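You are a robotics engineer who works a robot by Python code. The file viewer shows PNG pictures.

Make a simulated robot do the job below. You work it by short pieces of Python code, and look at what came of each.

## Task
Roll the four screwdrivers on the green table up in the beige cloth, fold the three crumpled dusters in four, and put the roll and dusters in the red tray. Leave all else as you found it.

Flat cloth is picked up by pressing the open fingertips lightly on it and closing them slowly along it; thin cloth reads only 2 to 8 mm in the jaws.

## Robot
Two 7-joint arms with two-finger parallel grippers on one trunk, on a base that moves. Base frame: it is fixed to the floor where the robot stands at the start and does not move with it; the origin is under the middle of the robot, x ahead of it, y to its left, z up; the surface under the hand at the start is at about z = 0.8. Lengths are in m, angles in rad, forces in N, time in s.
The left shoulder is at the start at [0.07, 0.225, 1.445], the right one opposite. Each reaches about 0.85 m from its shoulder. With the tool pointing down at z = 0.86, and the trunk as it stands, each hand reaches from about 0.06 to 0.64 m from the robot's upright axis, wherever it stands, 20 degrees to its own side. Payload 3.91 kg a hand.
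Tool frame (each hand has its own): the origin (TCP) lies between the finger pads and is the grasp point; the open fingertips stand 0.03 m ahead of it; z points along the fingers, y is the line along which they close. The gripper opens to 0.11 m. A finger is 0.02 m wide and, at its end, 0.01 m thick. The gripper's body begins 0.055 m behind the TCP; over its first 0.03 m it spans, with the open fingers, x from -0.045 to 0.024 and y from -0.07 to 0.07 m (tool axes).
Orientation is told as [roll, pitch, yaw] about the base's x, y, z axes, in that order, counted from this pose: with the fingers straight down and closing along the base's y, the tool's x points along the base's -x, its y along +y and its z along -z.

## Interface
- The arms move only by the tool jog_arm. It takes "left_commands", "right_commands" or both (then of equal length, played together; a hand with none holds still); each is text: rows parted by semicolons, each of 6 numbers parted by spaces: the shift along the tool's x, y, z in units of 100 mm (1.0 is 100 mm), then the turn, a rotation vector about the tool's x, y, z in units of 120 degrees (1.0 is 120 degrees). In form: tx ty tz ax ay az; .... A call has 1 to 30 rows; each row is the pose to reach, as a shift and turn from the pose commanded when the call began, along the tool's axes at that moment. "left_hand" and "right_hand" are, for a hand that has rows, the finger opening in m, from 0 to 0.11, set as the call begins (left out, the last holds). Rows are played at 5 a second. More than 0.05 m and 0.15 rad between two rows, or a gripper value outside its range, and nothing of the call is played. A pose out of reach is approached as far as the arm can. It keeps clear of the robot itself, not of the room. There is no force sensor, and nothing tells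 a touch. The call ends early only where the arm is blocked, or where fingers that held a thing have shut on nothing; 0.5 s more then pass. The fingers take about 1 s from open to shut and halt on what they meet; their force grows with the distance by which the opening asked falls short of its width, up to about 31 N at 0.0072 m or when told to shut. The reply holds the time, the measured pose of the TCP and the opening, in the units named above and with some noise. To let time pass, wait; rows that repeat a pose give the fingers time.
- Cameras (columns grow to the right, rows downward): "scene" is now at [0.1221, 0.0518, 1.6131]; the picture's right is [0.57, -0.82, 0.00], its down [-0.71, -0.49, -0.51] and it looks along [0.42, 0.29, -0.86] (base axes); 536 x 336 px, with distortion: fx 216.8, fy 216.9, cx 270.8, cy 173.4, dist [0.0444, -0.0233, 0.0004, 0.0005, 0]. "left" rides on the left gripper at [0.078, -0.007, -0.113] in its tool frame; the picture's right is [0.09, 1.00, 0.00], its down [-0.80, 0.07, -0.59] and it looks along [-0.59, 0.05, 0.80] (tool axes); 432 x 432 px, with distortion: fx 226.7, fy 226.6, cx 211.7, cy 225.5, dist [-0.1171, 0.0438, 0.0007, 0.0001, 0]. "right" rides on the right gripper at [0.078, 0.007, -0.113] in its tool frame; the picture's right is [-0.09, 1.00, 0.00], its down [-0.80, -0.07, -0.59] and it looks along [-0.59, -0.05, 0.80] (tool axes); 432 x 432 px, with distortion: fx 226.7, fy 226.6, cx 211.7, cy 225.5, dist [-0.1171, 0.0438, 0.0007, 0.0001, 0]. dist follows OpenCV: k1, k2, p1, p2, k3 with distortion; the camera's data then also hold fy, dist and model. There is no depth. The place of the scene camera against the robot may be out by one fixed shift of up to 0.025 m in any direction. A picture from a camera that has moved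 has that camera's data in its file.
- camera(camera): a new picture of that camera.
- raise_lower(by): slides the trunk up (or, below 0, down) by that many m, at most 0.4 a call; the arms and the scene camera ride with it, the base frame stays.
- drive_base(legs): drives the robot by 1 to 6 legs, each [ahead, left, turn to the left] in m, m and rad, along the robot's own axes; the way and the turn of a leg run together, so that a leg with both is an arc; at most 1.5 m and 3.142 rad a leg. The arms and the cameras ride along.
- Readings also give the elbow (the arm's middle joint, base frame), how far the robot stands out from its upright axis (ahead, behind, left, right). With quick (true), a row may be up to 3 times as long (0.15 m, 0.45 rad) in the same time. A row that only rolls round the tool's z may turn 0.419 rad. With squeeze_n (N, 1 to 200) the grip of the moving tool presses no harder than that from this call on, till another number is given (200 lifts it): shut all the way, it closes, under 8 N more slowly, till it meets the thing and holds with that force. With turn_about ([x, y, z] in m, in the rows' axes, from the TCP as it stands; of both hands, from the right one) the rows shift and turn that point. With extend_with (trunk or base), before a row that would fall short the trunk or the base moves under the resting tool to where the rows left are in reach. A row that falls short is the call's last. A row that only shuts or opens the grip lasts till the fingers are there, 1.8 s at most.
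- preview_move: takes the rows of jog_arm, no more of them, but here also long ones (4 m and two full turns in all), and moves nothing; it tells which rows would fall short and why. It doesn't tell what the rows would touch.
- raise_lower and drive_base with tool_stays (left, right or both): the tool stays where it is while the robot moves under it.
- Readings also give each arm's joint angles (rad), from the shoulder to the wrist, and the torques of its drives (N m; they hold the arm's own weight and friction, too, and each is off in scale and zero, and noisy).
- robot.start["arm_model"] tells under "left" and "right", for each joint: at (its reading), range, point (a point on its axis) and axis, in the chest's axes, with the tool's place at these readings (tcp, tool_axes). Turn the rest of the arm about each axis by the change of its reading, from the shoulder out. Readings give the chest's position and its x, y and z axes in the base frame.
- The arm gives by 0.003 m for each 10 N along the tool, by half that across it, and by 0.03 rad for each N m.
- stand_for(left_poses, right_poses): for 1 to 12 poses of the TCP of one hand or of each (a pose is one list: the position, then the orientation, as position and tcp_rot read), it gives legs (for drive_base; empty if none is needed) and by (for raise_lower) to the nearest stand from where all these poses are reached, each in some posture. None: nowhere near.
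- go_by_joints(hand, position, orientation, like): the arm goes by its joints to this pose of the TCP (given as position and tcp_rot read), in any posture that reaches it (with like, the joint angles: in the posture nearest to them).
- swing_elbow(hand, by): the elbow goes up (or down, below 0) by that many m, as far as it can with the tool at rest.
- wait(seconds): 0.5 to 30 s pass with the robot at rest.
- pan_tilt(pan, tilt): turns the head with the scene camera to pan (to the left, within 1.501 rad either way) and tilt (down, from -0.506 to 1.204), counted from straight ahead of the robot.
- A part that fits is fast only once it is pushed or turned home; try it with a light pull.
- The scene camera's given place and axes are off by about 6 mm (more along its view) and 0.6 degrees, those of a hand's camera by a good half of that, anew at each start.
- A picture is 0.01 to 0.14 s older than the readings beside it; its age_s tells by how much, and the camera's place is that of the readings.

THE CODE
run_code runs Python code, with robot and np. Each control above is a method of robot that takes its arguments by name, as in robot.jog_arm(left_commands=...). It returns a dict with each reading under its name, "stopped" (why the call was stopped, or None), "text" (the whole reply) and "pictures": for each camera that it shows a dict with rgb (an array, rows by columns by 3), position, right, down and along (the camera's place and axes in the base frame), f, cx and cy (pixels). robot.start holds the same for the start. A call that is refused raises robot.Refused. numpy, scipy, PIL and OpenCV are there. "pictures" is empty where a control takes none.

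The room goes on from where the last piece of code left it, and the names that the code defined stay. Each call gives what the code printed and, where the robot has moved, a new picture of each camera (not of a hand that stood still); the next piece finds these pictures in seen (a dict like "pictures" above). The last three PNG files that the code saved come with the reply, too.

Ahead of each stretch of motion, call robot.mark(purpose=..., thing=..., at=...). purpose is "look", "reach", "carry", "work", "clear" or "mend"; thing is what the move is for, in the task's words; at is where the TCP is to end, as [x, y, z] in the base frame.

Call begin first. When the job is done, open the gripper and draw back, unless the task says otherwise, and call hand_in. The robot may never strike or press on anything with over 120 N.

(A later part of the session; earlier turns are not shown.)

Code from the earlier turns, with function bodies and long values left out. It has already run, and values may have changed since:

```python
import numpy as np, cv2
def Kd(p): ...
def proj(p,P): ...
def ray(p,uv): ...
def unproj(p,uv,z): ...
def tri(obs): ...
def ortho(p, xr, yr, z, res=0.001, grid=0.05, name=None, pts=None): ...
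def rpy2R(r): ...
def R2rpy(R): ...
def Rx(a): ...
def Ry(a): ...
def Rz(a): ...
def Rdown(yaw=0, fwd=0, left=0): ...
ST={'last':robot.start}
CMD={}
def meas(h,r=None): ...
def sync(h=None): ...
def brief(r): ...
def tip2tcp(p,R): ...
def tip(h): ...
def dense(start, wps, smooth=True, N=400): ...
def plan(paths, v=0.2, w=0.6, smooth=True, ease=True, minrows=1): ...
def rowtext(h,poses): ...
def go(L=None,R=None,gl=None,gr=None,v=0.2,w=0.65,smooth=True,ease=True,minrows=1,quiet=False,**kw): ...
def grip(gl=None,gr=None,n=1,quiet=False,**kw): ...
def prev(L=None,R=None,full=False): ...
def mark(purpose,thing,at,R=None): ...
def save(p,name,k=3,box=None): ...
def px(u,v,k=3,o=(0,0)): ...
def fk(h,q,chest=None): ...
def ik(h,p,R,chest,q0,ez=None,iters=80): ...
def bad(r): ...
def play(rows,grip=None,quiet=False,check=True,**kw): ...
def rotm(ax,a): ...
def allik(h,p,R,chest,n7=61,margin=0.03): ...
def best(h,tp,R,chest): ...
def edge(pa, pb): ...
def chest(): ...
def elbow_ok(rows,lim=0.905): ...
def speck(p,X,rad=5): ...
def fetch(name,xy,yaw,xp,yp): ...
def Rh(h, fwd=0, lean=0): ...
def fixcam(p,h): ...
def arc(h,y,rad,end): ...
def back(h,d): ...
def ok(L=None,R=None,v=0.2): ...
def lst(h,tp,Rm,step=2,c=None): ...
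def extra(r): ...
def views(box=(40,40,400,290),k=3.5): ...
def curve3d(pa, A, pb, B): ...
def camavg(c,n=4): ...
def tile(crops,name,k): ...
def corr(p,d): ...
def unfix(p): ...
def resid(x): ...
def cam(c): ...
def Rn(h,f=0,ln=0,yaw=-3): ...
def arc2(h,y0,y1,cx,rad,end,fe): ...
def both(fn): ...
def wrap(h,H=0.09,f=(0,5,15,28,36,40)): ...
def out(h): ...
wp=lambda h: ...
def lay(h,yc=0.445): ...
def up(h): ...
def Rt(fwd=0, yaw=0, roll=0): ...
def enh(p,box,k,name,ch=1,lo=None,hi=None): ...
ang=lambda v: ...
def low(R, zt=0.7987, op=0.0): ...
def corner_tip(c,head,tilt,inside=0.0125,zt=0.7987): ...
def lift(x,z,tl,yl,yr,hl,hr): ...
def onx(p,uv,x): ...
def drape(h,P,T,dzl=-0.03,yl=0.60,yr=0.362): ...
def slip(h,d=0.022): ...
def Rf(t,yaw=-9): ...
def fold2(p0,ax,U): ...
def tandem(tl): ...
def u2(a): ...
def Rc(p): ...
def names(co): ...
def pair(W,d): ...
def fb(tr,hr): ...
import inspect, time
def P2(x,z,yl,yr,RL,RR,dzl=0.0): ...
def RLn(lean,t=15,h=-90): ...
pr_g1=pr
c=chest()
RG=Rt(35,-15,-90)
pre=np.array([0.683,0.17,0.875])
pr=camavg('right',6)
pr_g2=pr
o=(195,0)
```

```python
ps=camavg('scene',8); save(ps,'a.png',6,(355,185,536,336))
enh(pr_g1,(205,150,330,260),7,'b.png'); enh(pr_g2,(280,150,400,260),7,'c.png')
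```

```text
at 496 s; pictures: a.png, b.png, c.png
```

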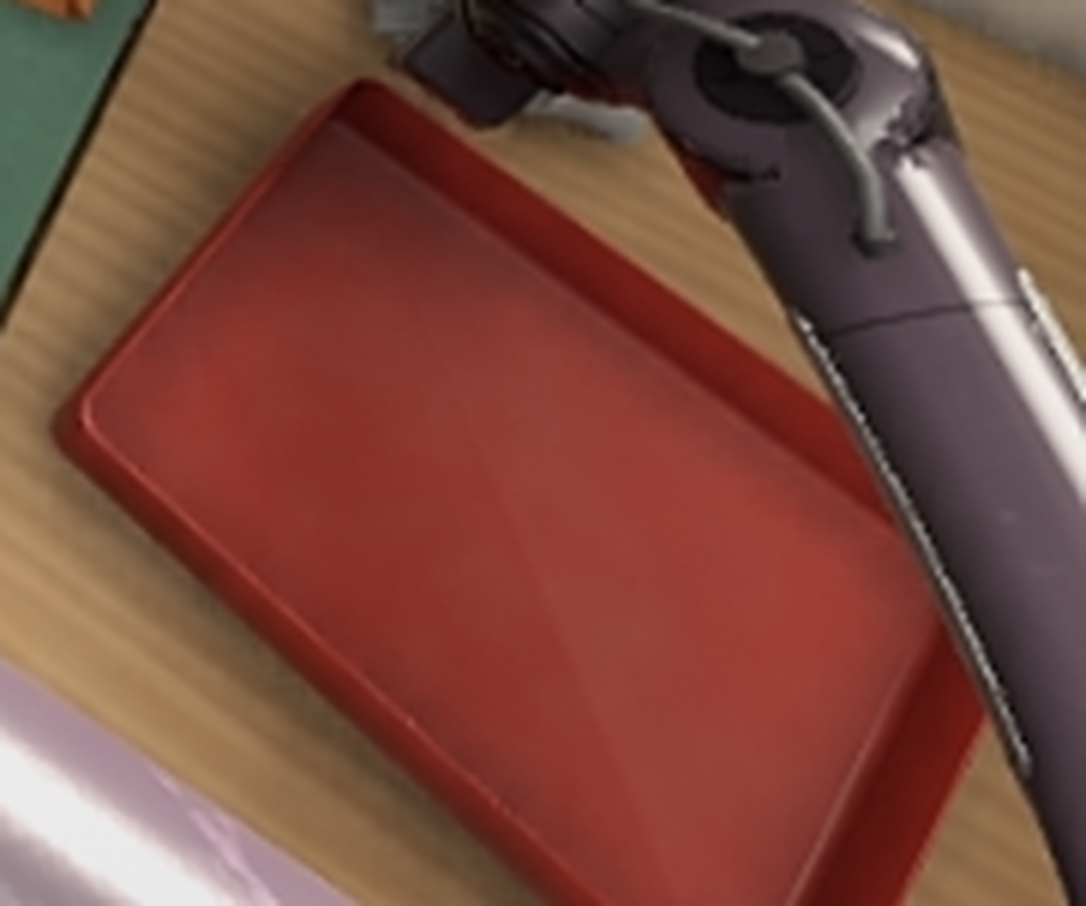

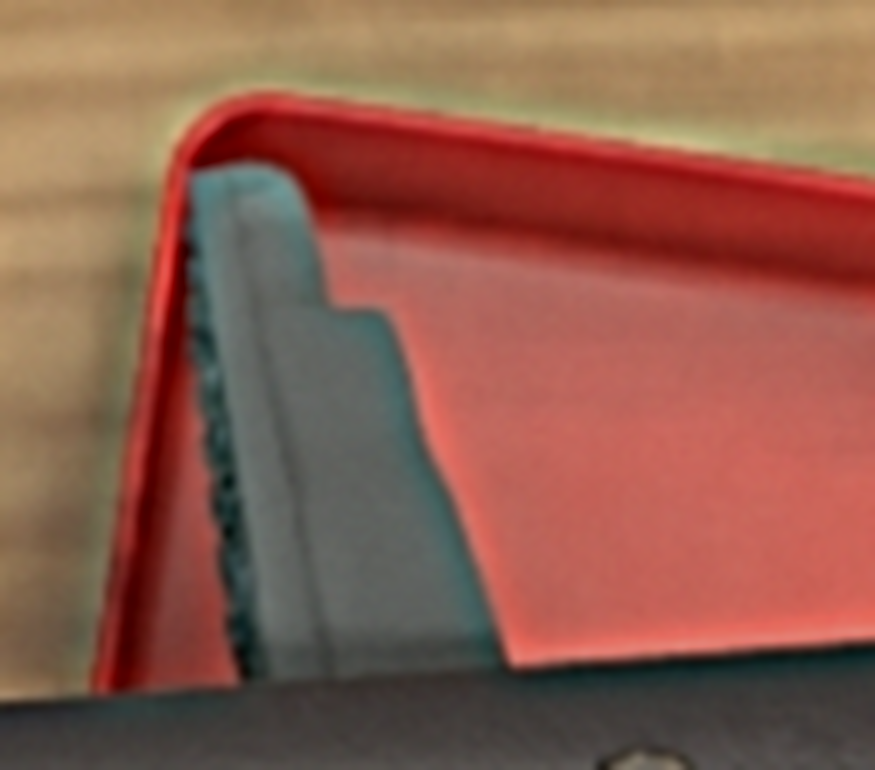

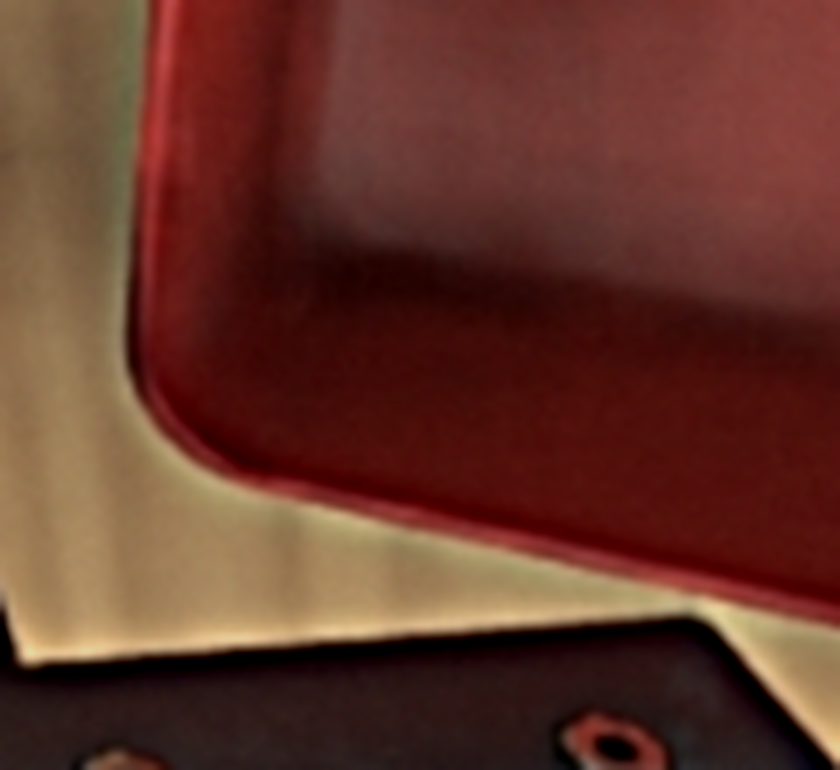

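```python
A=[px(300,95,7,(205,150)),px(870,180,7,(205,150))]; B=[px(127,330,7,(280,150)),px(150,5,7,(280,150))]
A2=[px(168,175,7,(205,150)),px(93,685,7,(205,150))]; B2=[px(260,488,7,(280,150)),px(835,622,7,(280,150))]
for z in (0.84,0.85,0.86,0.87):
    a=unproj(pr_g1,A,z); b=unproj(pr_g2,B,z); a2=unproj(pr_g1,A2,z); b2=unproj(pr_g2,B2,z)
    f=lambda p,q:np.cross((p[1]-p[0])/np.linalg.norm(p[1]-p[0]),q.mean(0)-p[0])[2]
    print(z,round(f(a,b),4),round(f(a2,b2),4),a.round(3).tolist(),a2.round(3).tolist())
o=(355,185)
print('rim',unproj(ps,[px(82,412,6,o),px(368,78,6,o),px(600,900,6,o),px(985,712,6,o),px(905,900,6,o)],0.858).round(3))
print('floor',unproj(ps,[px(55,430,6,o),px(335,120,6,o),px(945,610,6,o),px(790,900,6,o)],0.803).round(3))
```

```text
0.84 -0.0014 -0.0031 [[0.642, 0.186, 0.84], [0.622, 0.098, 0.84]] [[0.63, 0.208, 0.84], [0.552, 0.224, 0.84]]
0.85 -0.0002 0.0032 [[0.638, 0.187, 0.85], [0.619, 0.103, 0.85]] [[0.627, 0.208, 0.85], [0.552, 0.224, 0.85]]
0.86 0.001 0.0095 [[0.634, 0.188, 0.86], [0.616, 0.108, 0.86]] [[0.624, 0.208, 0.86], [0.552, 0.224, 0.86]]
0.87 0.0021 0.0158 [[0.63, 0.19, 0.87], [0.613, 0.113, 0.87]] [[0.62, 0.209, 0.87], [0.552, 0.223, 0.87]]
rim [[ 0.384  0.259  0.858]
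 [ 0.639  0.199  0.858]
 [ 0.326  0.016  0.858]
 [ 0.49  -0.109  0.858]
 [ 0.396 -0.09   0.858]]
floor [[ 0.39   0.253  0.803]
 [ 0.644  0.189  0.803]
 [ 0.558 -0.13   0.803]
 [ 0.39  -0.088  0.803]]
at 496 s; pictures: none, as the robot has not moved
```

```python
Q=np.array([0.6989,0.1661,0.8257]); RG=Rt(27,-17,-90)
P=Q+0.010*u2(-17); P[2]=0.821
W=[(P-0.022*RG[:,2],RG),(P,RG)]
print(ok(R=W))
r=go(R=W,v=0.06)
pr=camavg('right'); enh(pr,(150,100,290,250),6,'a.png')
r=grip(gr=0,n=2,squeeze_n=12)
pr=camavg('right'); enh(pr,(150,100,290,250),6,'b.png')
```

```text
OK
t 498.2 stopped: None
  left [0.5383, 0.5518, 0.9552] [0.1, 32.0, 135.6] open 0.0223 err mm [-0.3, 0.8, -0.2] elbow [0.246, 0.832, 1.299] q [1.3, 0.974, -1.791, 1.717, -0.583, -0.15, -1.738]
  right [0.6961, 0.1674, 0.849] [-27.4, 0.3, 73.3] open 0.0258 err mm [0.7, 0.2, 1.3] elbow [0.299, 0.094, 1.164] q [0.836, 0.22, -0.853, 0.634, -0.459, -0.775, -0.223]
t 500.5 stopped: None
  left [0.5383, 0.5516, 0.9553] [0.1, 32.0, 135.5] open 0.0223 err mm [-0.3, 0.6, -0.1] elbow [0.246, 0.832, 1.299] q [1.3, 0.974, -1.791, 1.719, -0.583, -0.15, -1.738]
  right [0.6966, 0.1674, 0.8486] [-27.3, 0.3, 73.1] open 0.0018 err mm [1.2, 0.2, 0.9] elbow [0.3, 0.095, 1.164] q [0.838, 0.216, -0.852, 0.623, -0.457, -0.773, -0.225]
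at 501 s; pictures: scene, right, a.png, b.png
```

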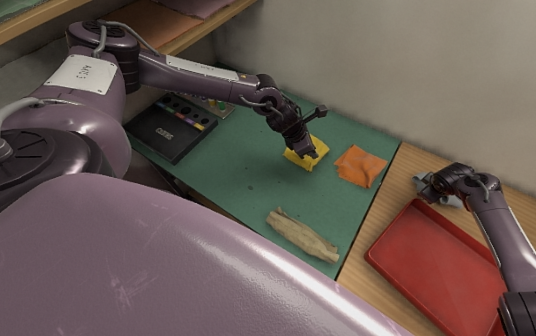

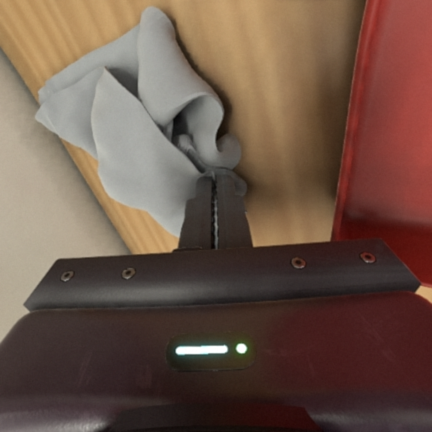

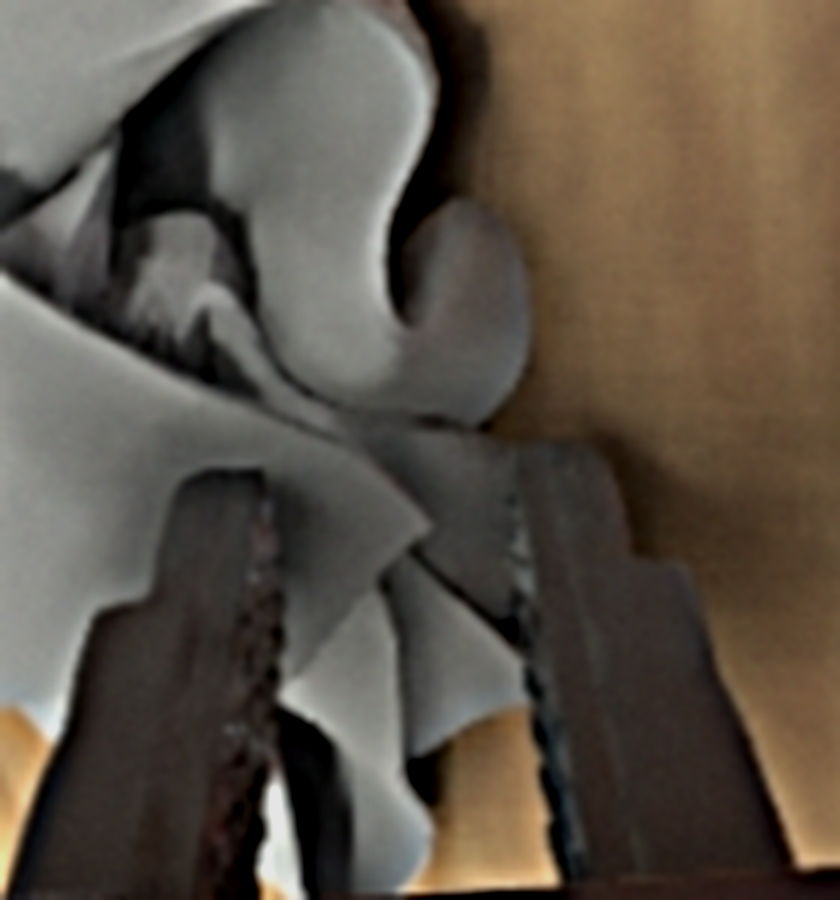

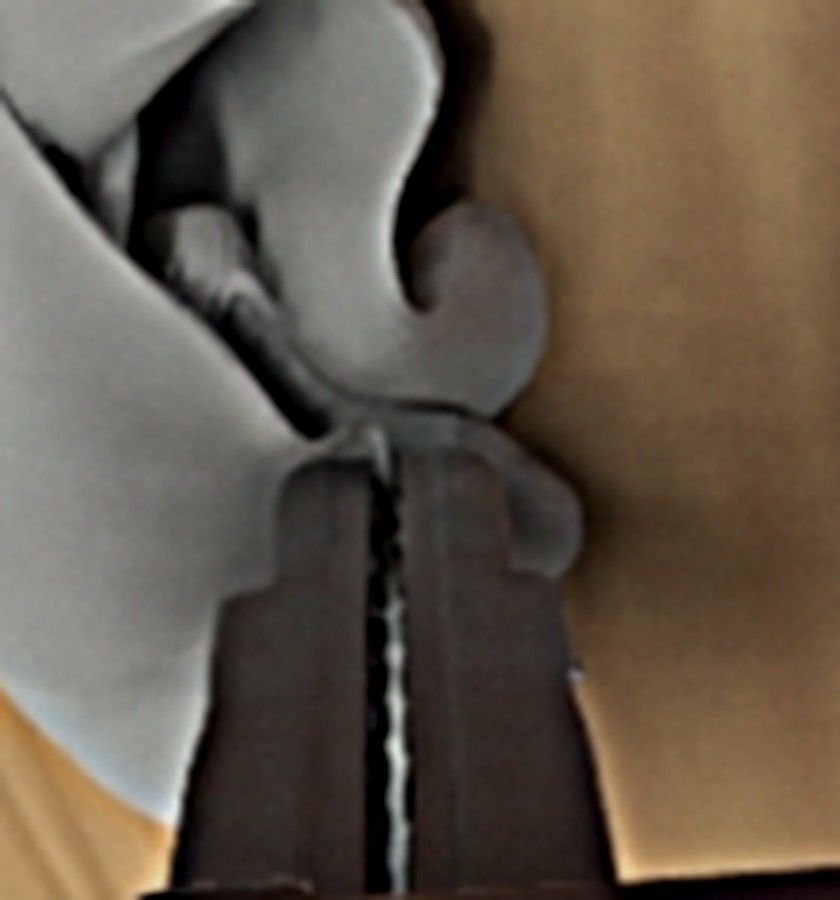

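```python
WR=[((0.705,0.165,0.90),Rt(32,-12,-90)),((0.70,0.17,1.03),Rt(48,0,-90)),((0.67,0.20,1.16),Rt(62,15,-90))]
print(ok(R=WR))
mark('work','grey duster',WR[-1][0],WR[-1][1])
r=go(R=WR,gr=0,v=0.15,squeeze_n=24)
if r['right_opening']>0.0005:
    mark('work','grey duster',np.array(WR[-1][0])+[0,0,0.09],WR[-1][1])
    r=robot.raise_lower(by=0.09); ST['last']=r; sync(); brief(r); print(chest())
time.sleep(1.0)
ps=camavg('scene',6); save(ps,'a.png',2.5); pl=camavg('left'); save(pl,'b.png',2)
```

```text
OK
t 503.6 stopped: None
  left [0.5385, 0.5511, 0.9552] [0.0, 32.0, 135.5] open 0.0223 err mm [-0.1, 0.1, -0.2] elbow [0.247, 0.832, 1.299] q [1.3, 0.972, -1.791, 1.714, -0.581, -0.148, -1.74]
  right [0.6428, 0.1939, 1.1753] [-61.9, 0.2, 104.9] open 0.0016 err mm [-1.6, 0.8, 1.2] elbow [0.216, -0.076, 1.21] q [0.719, 0.869, -0.679, 1.894, -0.625, -0.705, -0.169]
t 505.2 stopped: None
  left [0.5389, 0.5506, 1.0441] [0.1, 32.0, 135.5] open 0.0223 err mm [0.0, 0.0, 0.0] elbow [0.247, 0.832, 1.387] q [1.29, 0.97, -1.78, 1.712, -0.585, -0.15, -1.744]
  right [0.643, 0.1934, 1.2644] [-61.9, 0.2, 104.8] open 0.0016 err mm [0.0, 0.0, 0.0] elbow [0.216, -0.077, 1.301] q [0.723, 0.873, -0.684, 1.894, -0.623, -0.703, -0.164]
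[0.0063 0.3697 1.4419]
at 507 s; pictures: scene, right, left, a.png, b.png
```

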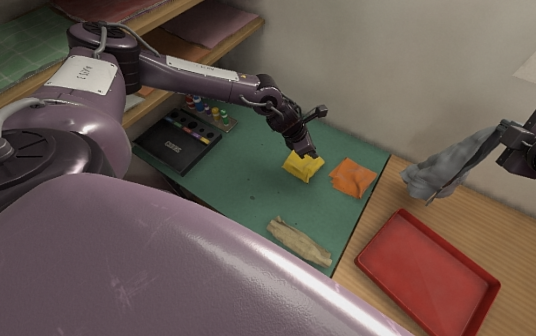

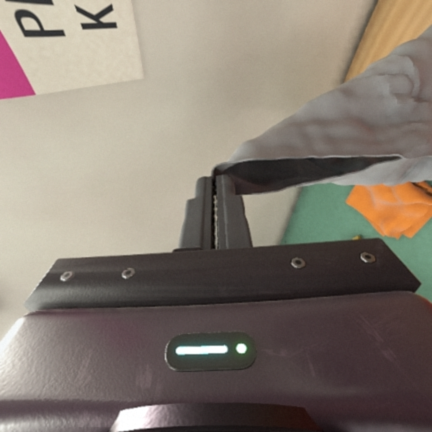

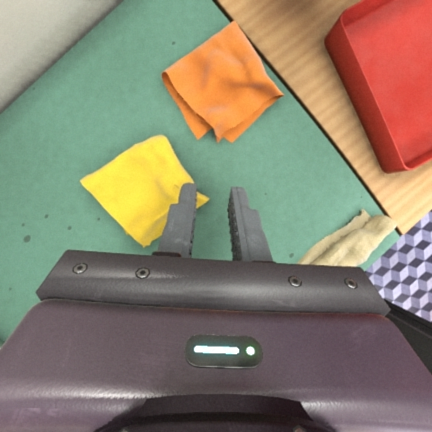

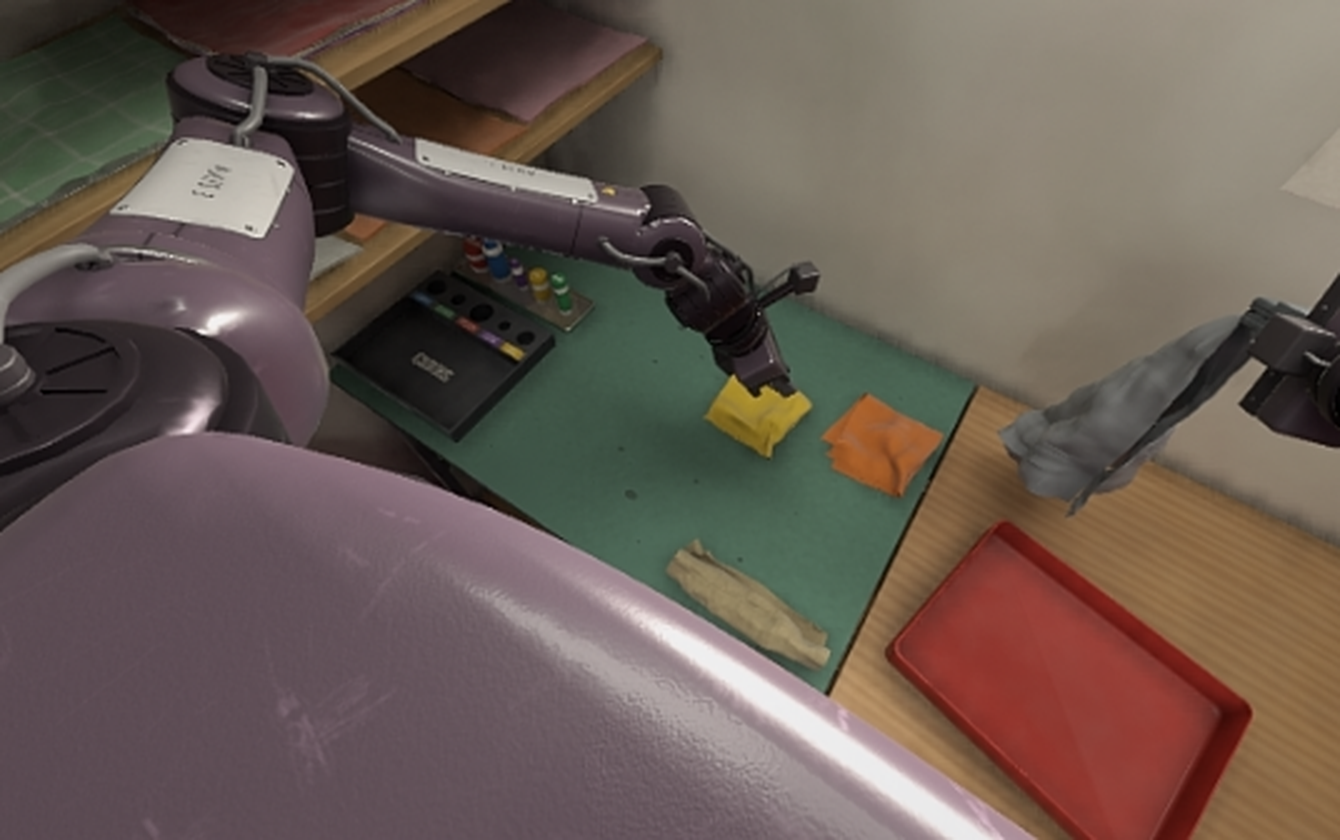

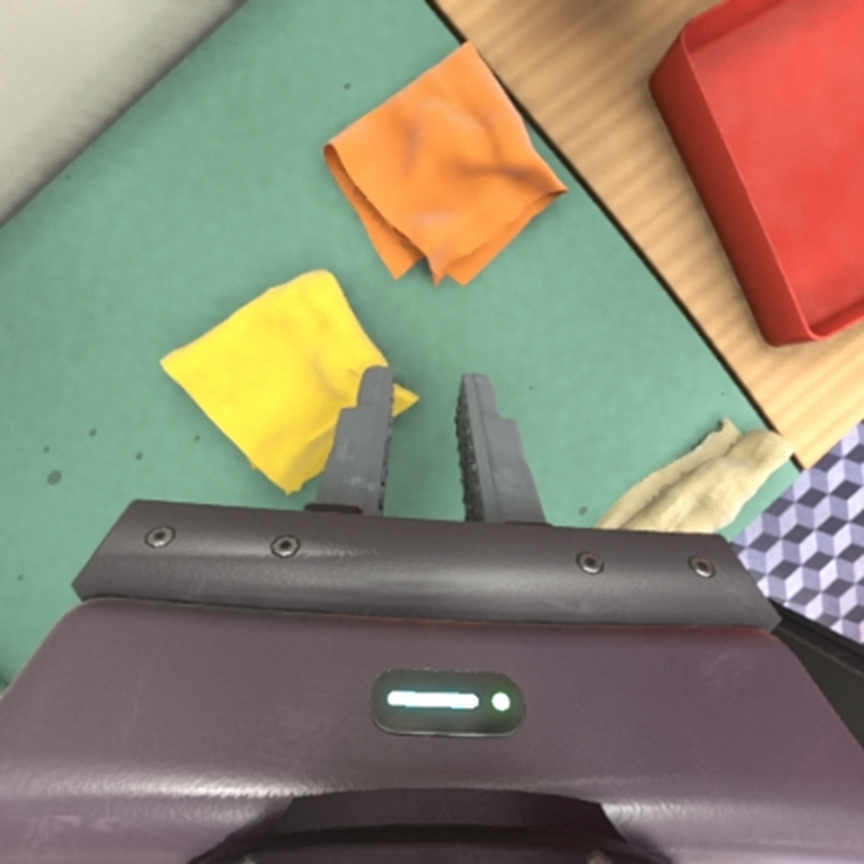

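```python
WR=[((0.53,0.33,1.25),Rt(62,35,-90))]
WL=[((0.50,0.565,1.03),Rt(74,-75))]
print(ok(L=WL,R=WR), elbow_ok(plan({'left':WL})['left'][::2]))
mark('reach','grey duster second corner',WL[-1][0],WL[-1][1])
r=go(L=WL,R=WR,gl=0.04,v=0.12,w=0.6)
time.sleep(2.0)
ps=camavg('scene',6); save(ps,'a.png',2.5); pl=camavg('left',6); save(pl,'b.png',2); ps_g3=ps; pl_g3=pl
```

```text
OK 0.8553635578619735
t 509.7 stopped: None
  left [0.4935, 0.5933, 1.0392] [-1.2, 74.0, 104.2] open 0.0405 err mm [1.0, 0.4, 0.9] elbow [0.196, 0.85, 1.345] q [0.939, 1.077, -1.763, 1.367, 0.12, 0.899, -2.217]
  right [0.5087, 0.3146, 1.2642] [-62.2, 0.2, 125.3] open 0.0016 err mm [0.4, -0.2, 0.1] elbow [0.198, -0.08, 1.289] q [0.62, 0.892, -0.735, 2.258, -0.674, -0.688, -0.148]
at 512 s; pictures: scene, right, left, a.png, b.png
```

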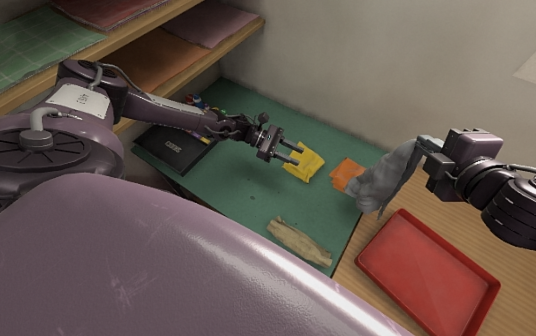

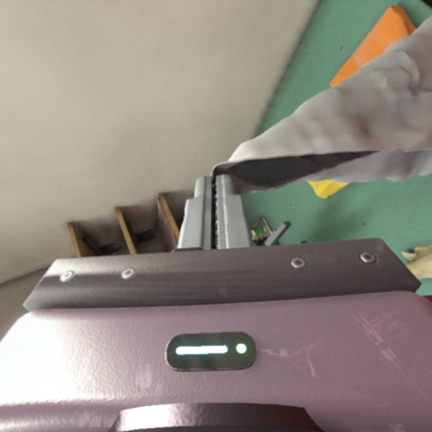

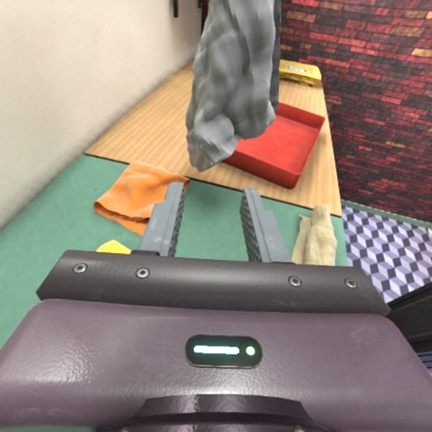

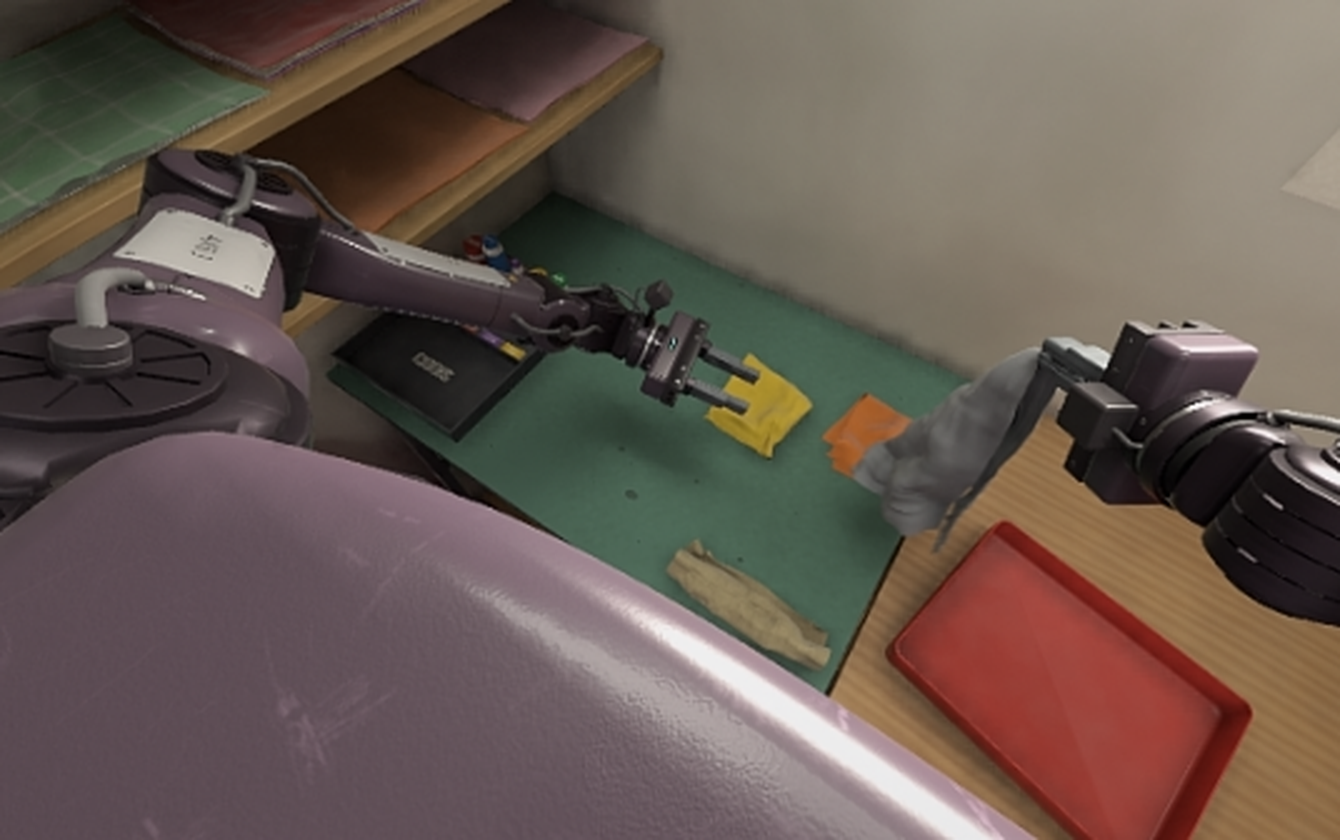

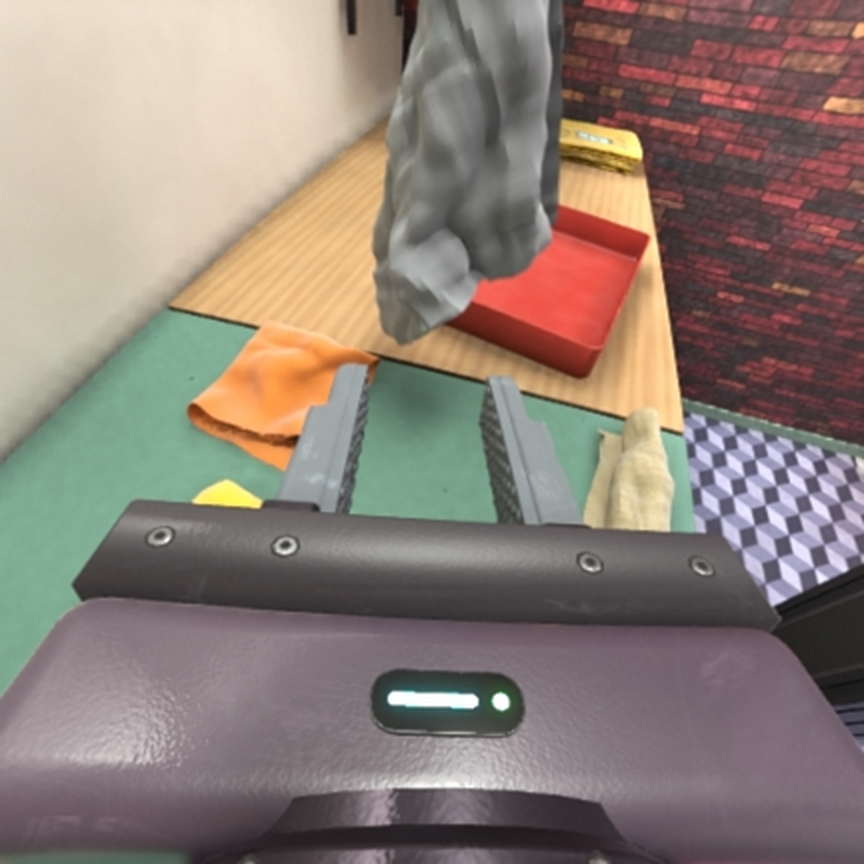

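```python
ps=camavg('scene',10); pl=camavg('left',8); pr=camavg('right',8); ps_g3=ps; pl_g3=pl; pr_g3=pr
enh(ps,(335,125,435,230),10,'a.png'); enh(pl,(175,0,300,185),6,'b.png'); enh(pr,(200,0,432,220),4,'c.png')
```

```text
at 513 s; pictures: a.png, b.png, c.png
```

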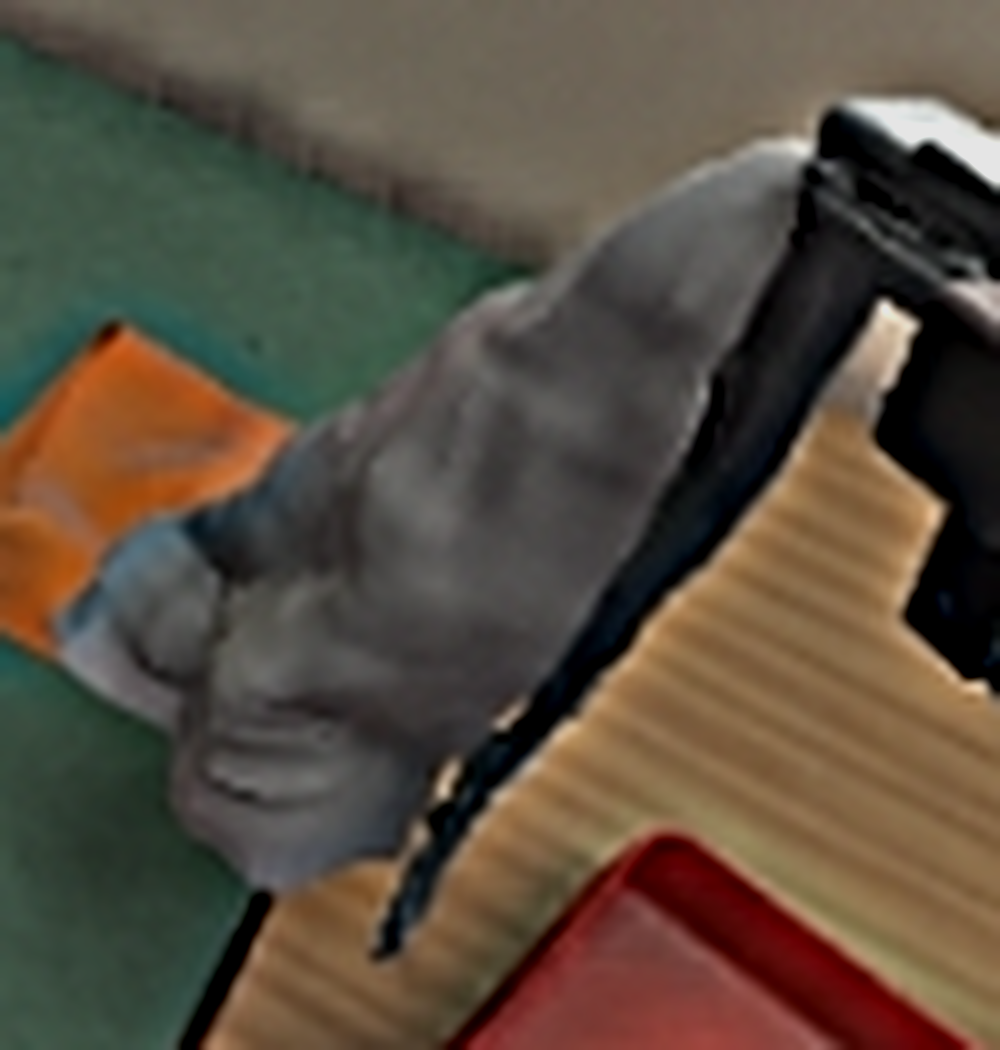

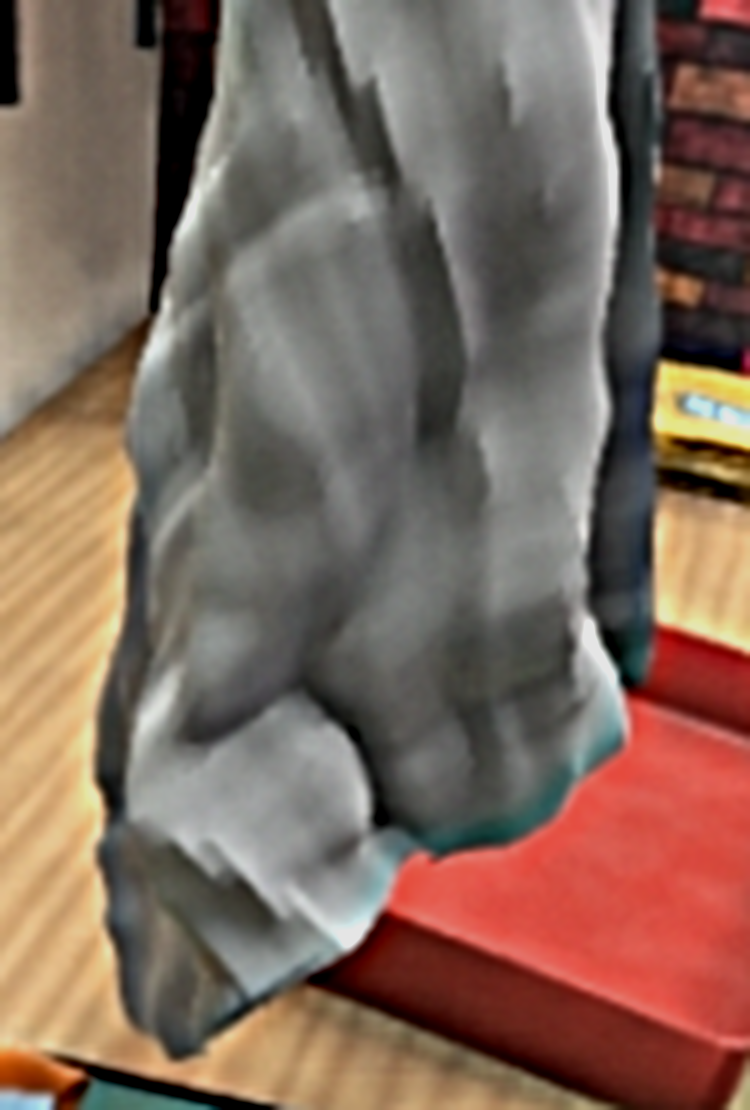

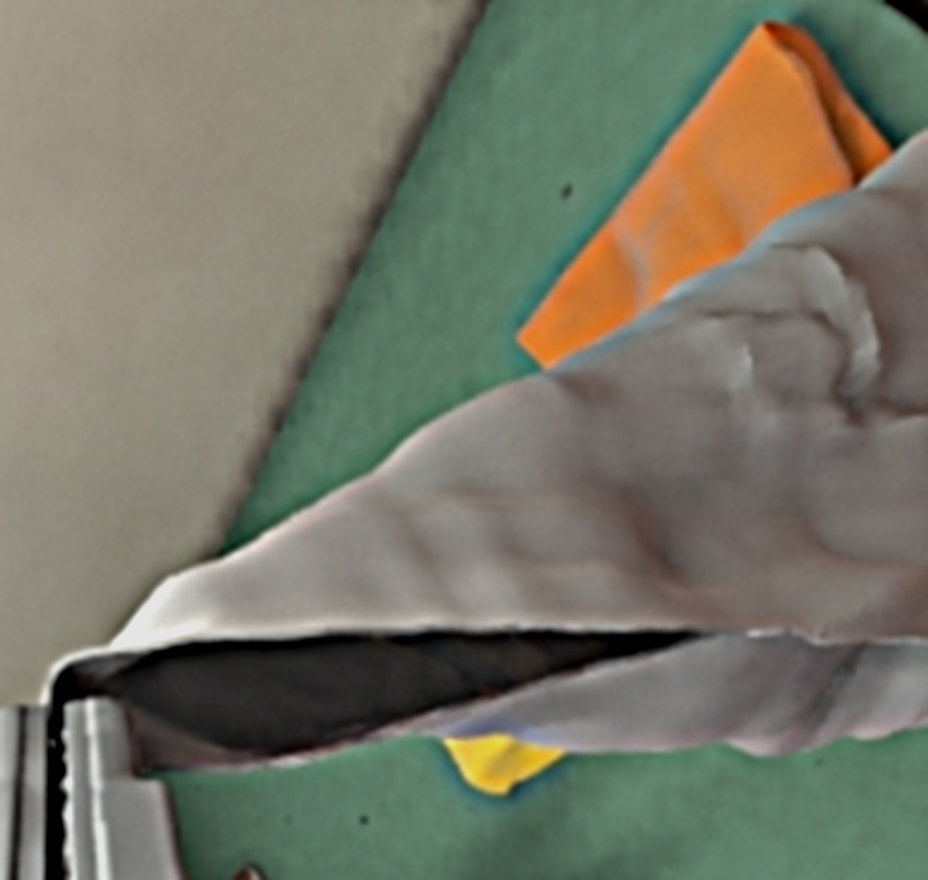

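```python
o=(335,125); ol=(175,0)
print('B',tri([(ps,px(380,960,10,o)),(pl,px(645,680,6,ol))]))
print('left fold',tri([(ps,px(275,893,10,o)),(pl,px(628,735,6,ol))]))
print('bottom',tri([(ps,px(58,640,10,o)),(pl,px(185,1058,6,ol))]))
print('bottom2',tri([(ps,px(58,640,10,o)),(pl,px(345,950,6,ol))]))
print(tip('right'))
c=chest()
for tp in [(0.62,0.33,1.25),(0.64,0.36,1.25),(0.62,0.28,1.25)]:
    print('R',tp,[(h,best('right',np.array(tp),Rt(62,h,-90),c)) for h in (15,0,-15)])
for tp in [(0.57,0.33,1.0),(0.59,0.37,1.0)]:
    print('L',tp,[(t,h,best('left',np.array(tp),Rt(t,h),c)) for t,h in [(75,-20),(75,-35),(75,-50),(95,-35),(110,-35)]])
```

```text
B (array([0.45950804, 0.29360522, 0.98667585]), [np.float64(0.0029), np.float64(0.0029)])
left fold (array([0.46139804, 0.32643976, 0.98595978]), [np.float64(0.0032), np.float64(0.0032)])
bottom (array([0.54653642, 0.41428403, 0.91684247]), [np.float64(0.0005), np.float64(0.0005)])
bottom2 (array([0.51338459, 0.41555466, 0.96415087]), [np.float64(0.0042), np.float64(0.0042)])
[0.53 0.33 1.25]
R (0.62, 0.33, 1.25) [(15, 'm0.55 z1.37'), (0, 'm0.62 z1.23'), (-15, 'm0.37 z1.29')]
R (0.64, 0.36, 1.25) [(15, 'm0.67 z1.40'), (0, 'm0.69 z1.32'), (-15, 'm0.39 z1.30')]
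R (0.62, 0.28, 1.25) [(15, 'm0.49 z1.22'), (0, 'm0.55 z1.33'), (-15, 'm0.43 z1.28')]
L (0.57, 0.33, 1.0) [(75, -20, 'm0.63 z1.21'), (75, -35, 'm0.77 z1.22'), (75, -50, 'm0.80 z1.26'), (95, -35, 'm0.63 z1.17'), (110, -35, 'm0.39 z1.16')]
L (0.59, 0.37, 1.0) [(75, -20, 'm0.73 z1.22'), (75, -35, 'm0.83 z1.25'), (75, -50, 'm0.88 z1.26'), (95, -35, 'm0.71 z1.18'), (110, -35, 'm0.44 z1.16')]
at 513 s; pictures: none, as the robot has not moved
```

```python
WR=[((0.60,0.34,1.25),Rt(62,10,-90))]
WL=[((0.455,0.41,1.012),Rt(78,-43))]
print(ok(L=WL,R=WR))
mark('reach','grey duster second corner',(0.53,0.33,0.995),WL[-1][1])
r=go(L=WL,R=WR,gl=0.028,v=0.09,w=0.35)
time.sleep(2.2)
ps=camavg('scene',8); pl=camavg('left',8); ps_g4=ps; pl_g4=pl
save(ps,'a.png',6,(270,100,450,250)); save(pl,'b.png',2.5)
```

```text
OK
t 515.6 stopped: None
  left [0.4348, 0.4293, 1.019] [-1.1, 77.9, 136.1] open 0.0283 err mm [1.3, -0.7, 0.8] elbow [0.173, 0.811, 1.261] q [0.532, 0.869, -1.698, 1.758, 0.667, 0.012, -2.349]
  right [0.5738, 0.3359, 1.2643] [-62.5, 0.0, 100.1] open 0.0016 err mm [-0.1, 0.5, 0.2] elbow [0.262, -0.01, 1.271] q [0.796, 0.599, -0.974, 2.04, -0.405, -1.22, -0.169]
at 517 s; pictures: scene, right, left, a.png, b.png
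```

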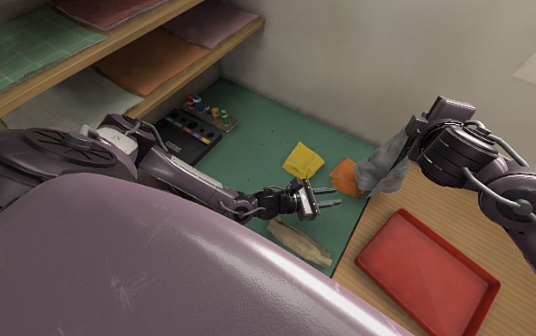

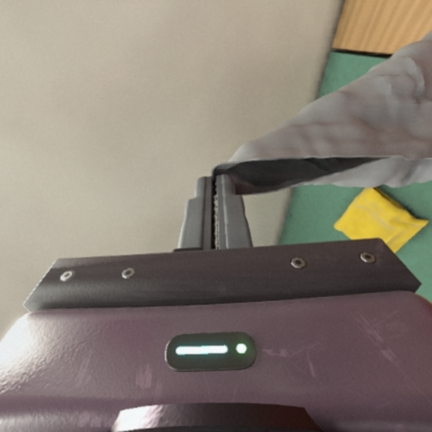

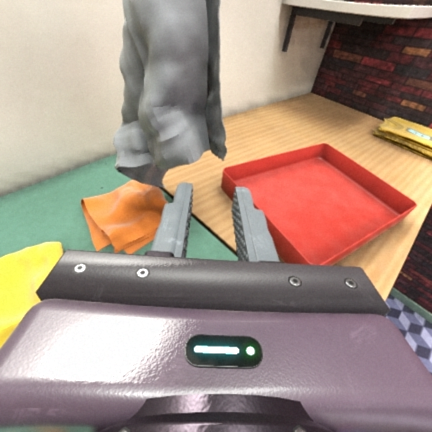

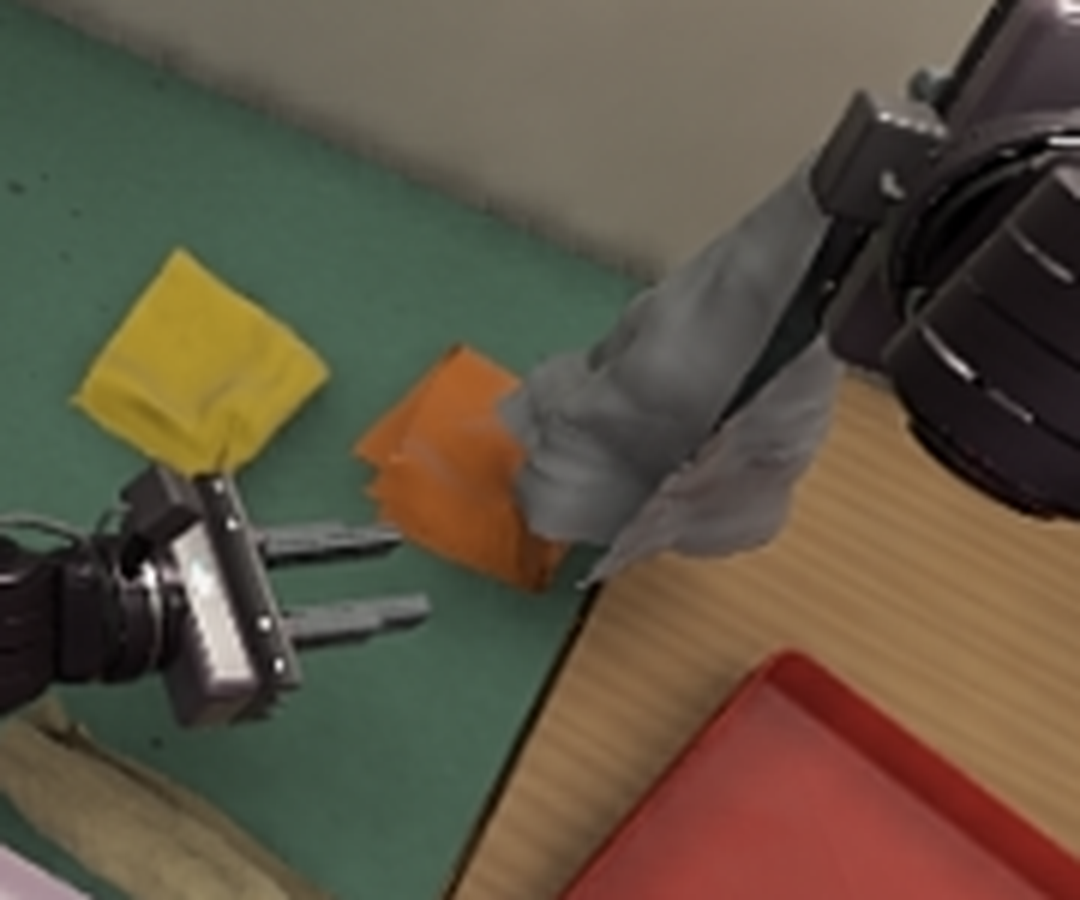

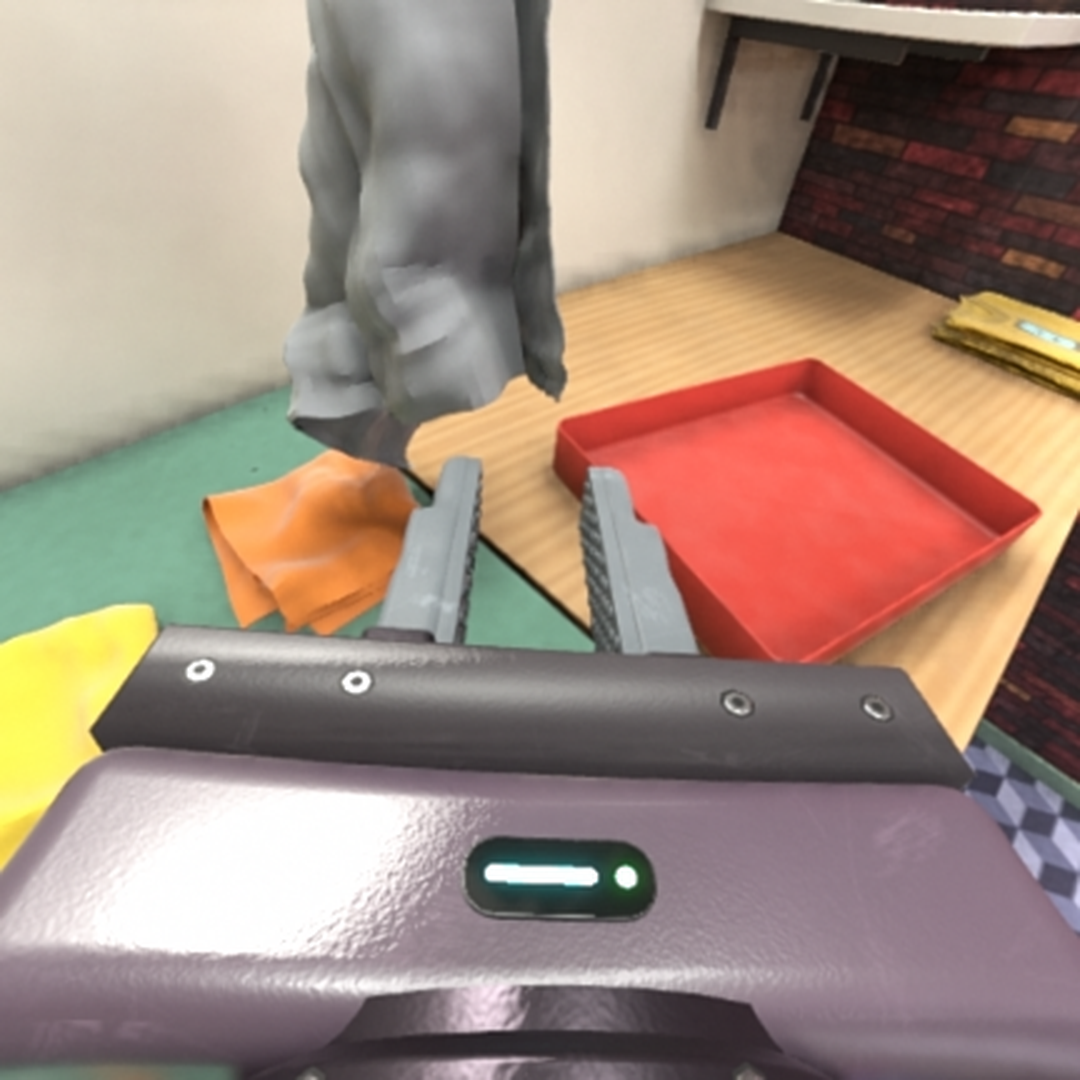

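```python
o=(270,100)
Rl=CMD['left'][1]; tl=meas('left')[0]+0.03*Rl[:,2]
f1=tl+0.019*Rl[:,1]; f2=tl-0.019*Rl[:,1]
print((proj(ps,[f1,f2])-o+0.5)*6)
B,e=tri([(ps,px(580,588,6,o)),(pl,px(560,400,2.5))]); print('B',B,e, Rl.T@(B-tl))
for nm,a,b in [('kink',(615,545),(545,318)),('leftcorner',(610,545),(523,374)),('fold',(545,538),(478,408))]:
    X,e=tri([(ps,px(*a,6,o)),(pl,px(*b,2.5))]); print(nm,X.round(4),e,(Rl.T@(X-tl)).round(3))
enh(pl,(170,70,260,190),9,'a.png'); enh(ps,(345,150,415,210),14,'b.png')
```

```text
[[420.23757466 622.60425056]
 [392.27636921 553.90452108]]
B [0.52026428 0.33444584 0.98446148] [np.float64(0.0026), np.float64(0.0026)] [-0.00733845  0.01108545  0.10159645]
kink [0.534  0.3337 1.0158] [np.float64(0.0013), np.float64(0.0013)] [0.026 0.002 0.105]
leftcorner [0.5524 0.33   0.9817] [np.float64(0.0046), np.float64(0.0046)] [-0.004 -0.008  0.128]
fold [0.5446 0.36   0.9756] [np.float64(0.0012), np.float64(0.0012)] [-0.016 -0.024  0.104]
at 517 s; pictures: a.png, b.png
```

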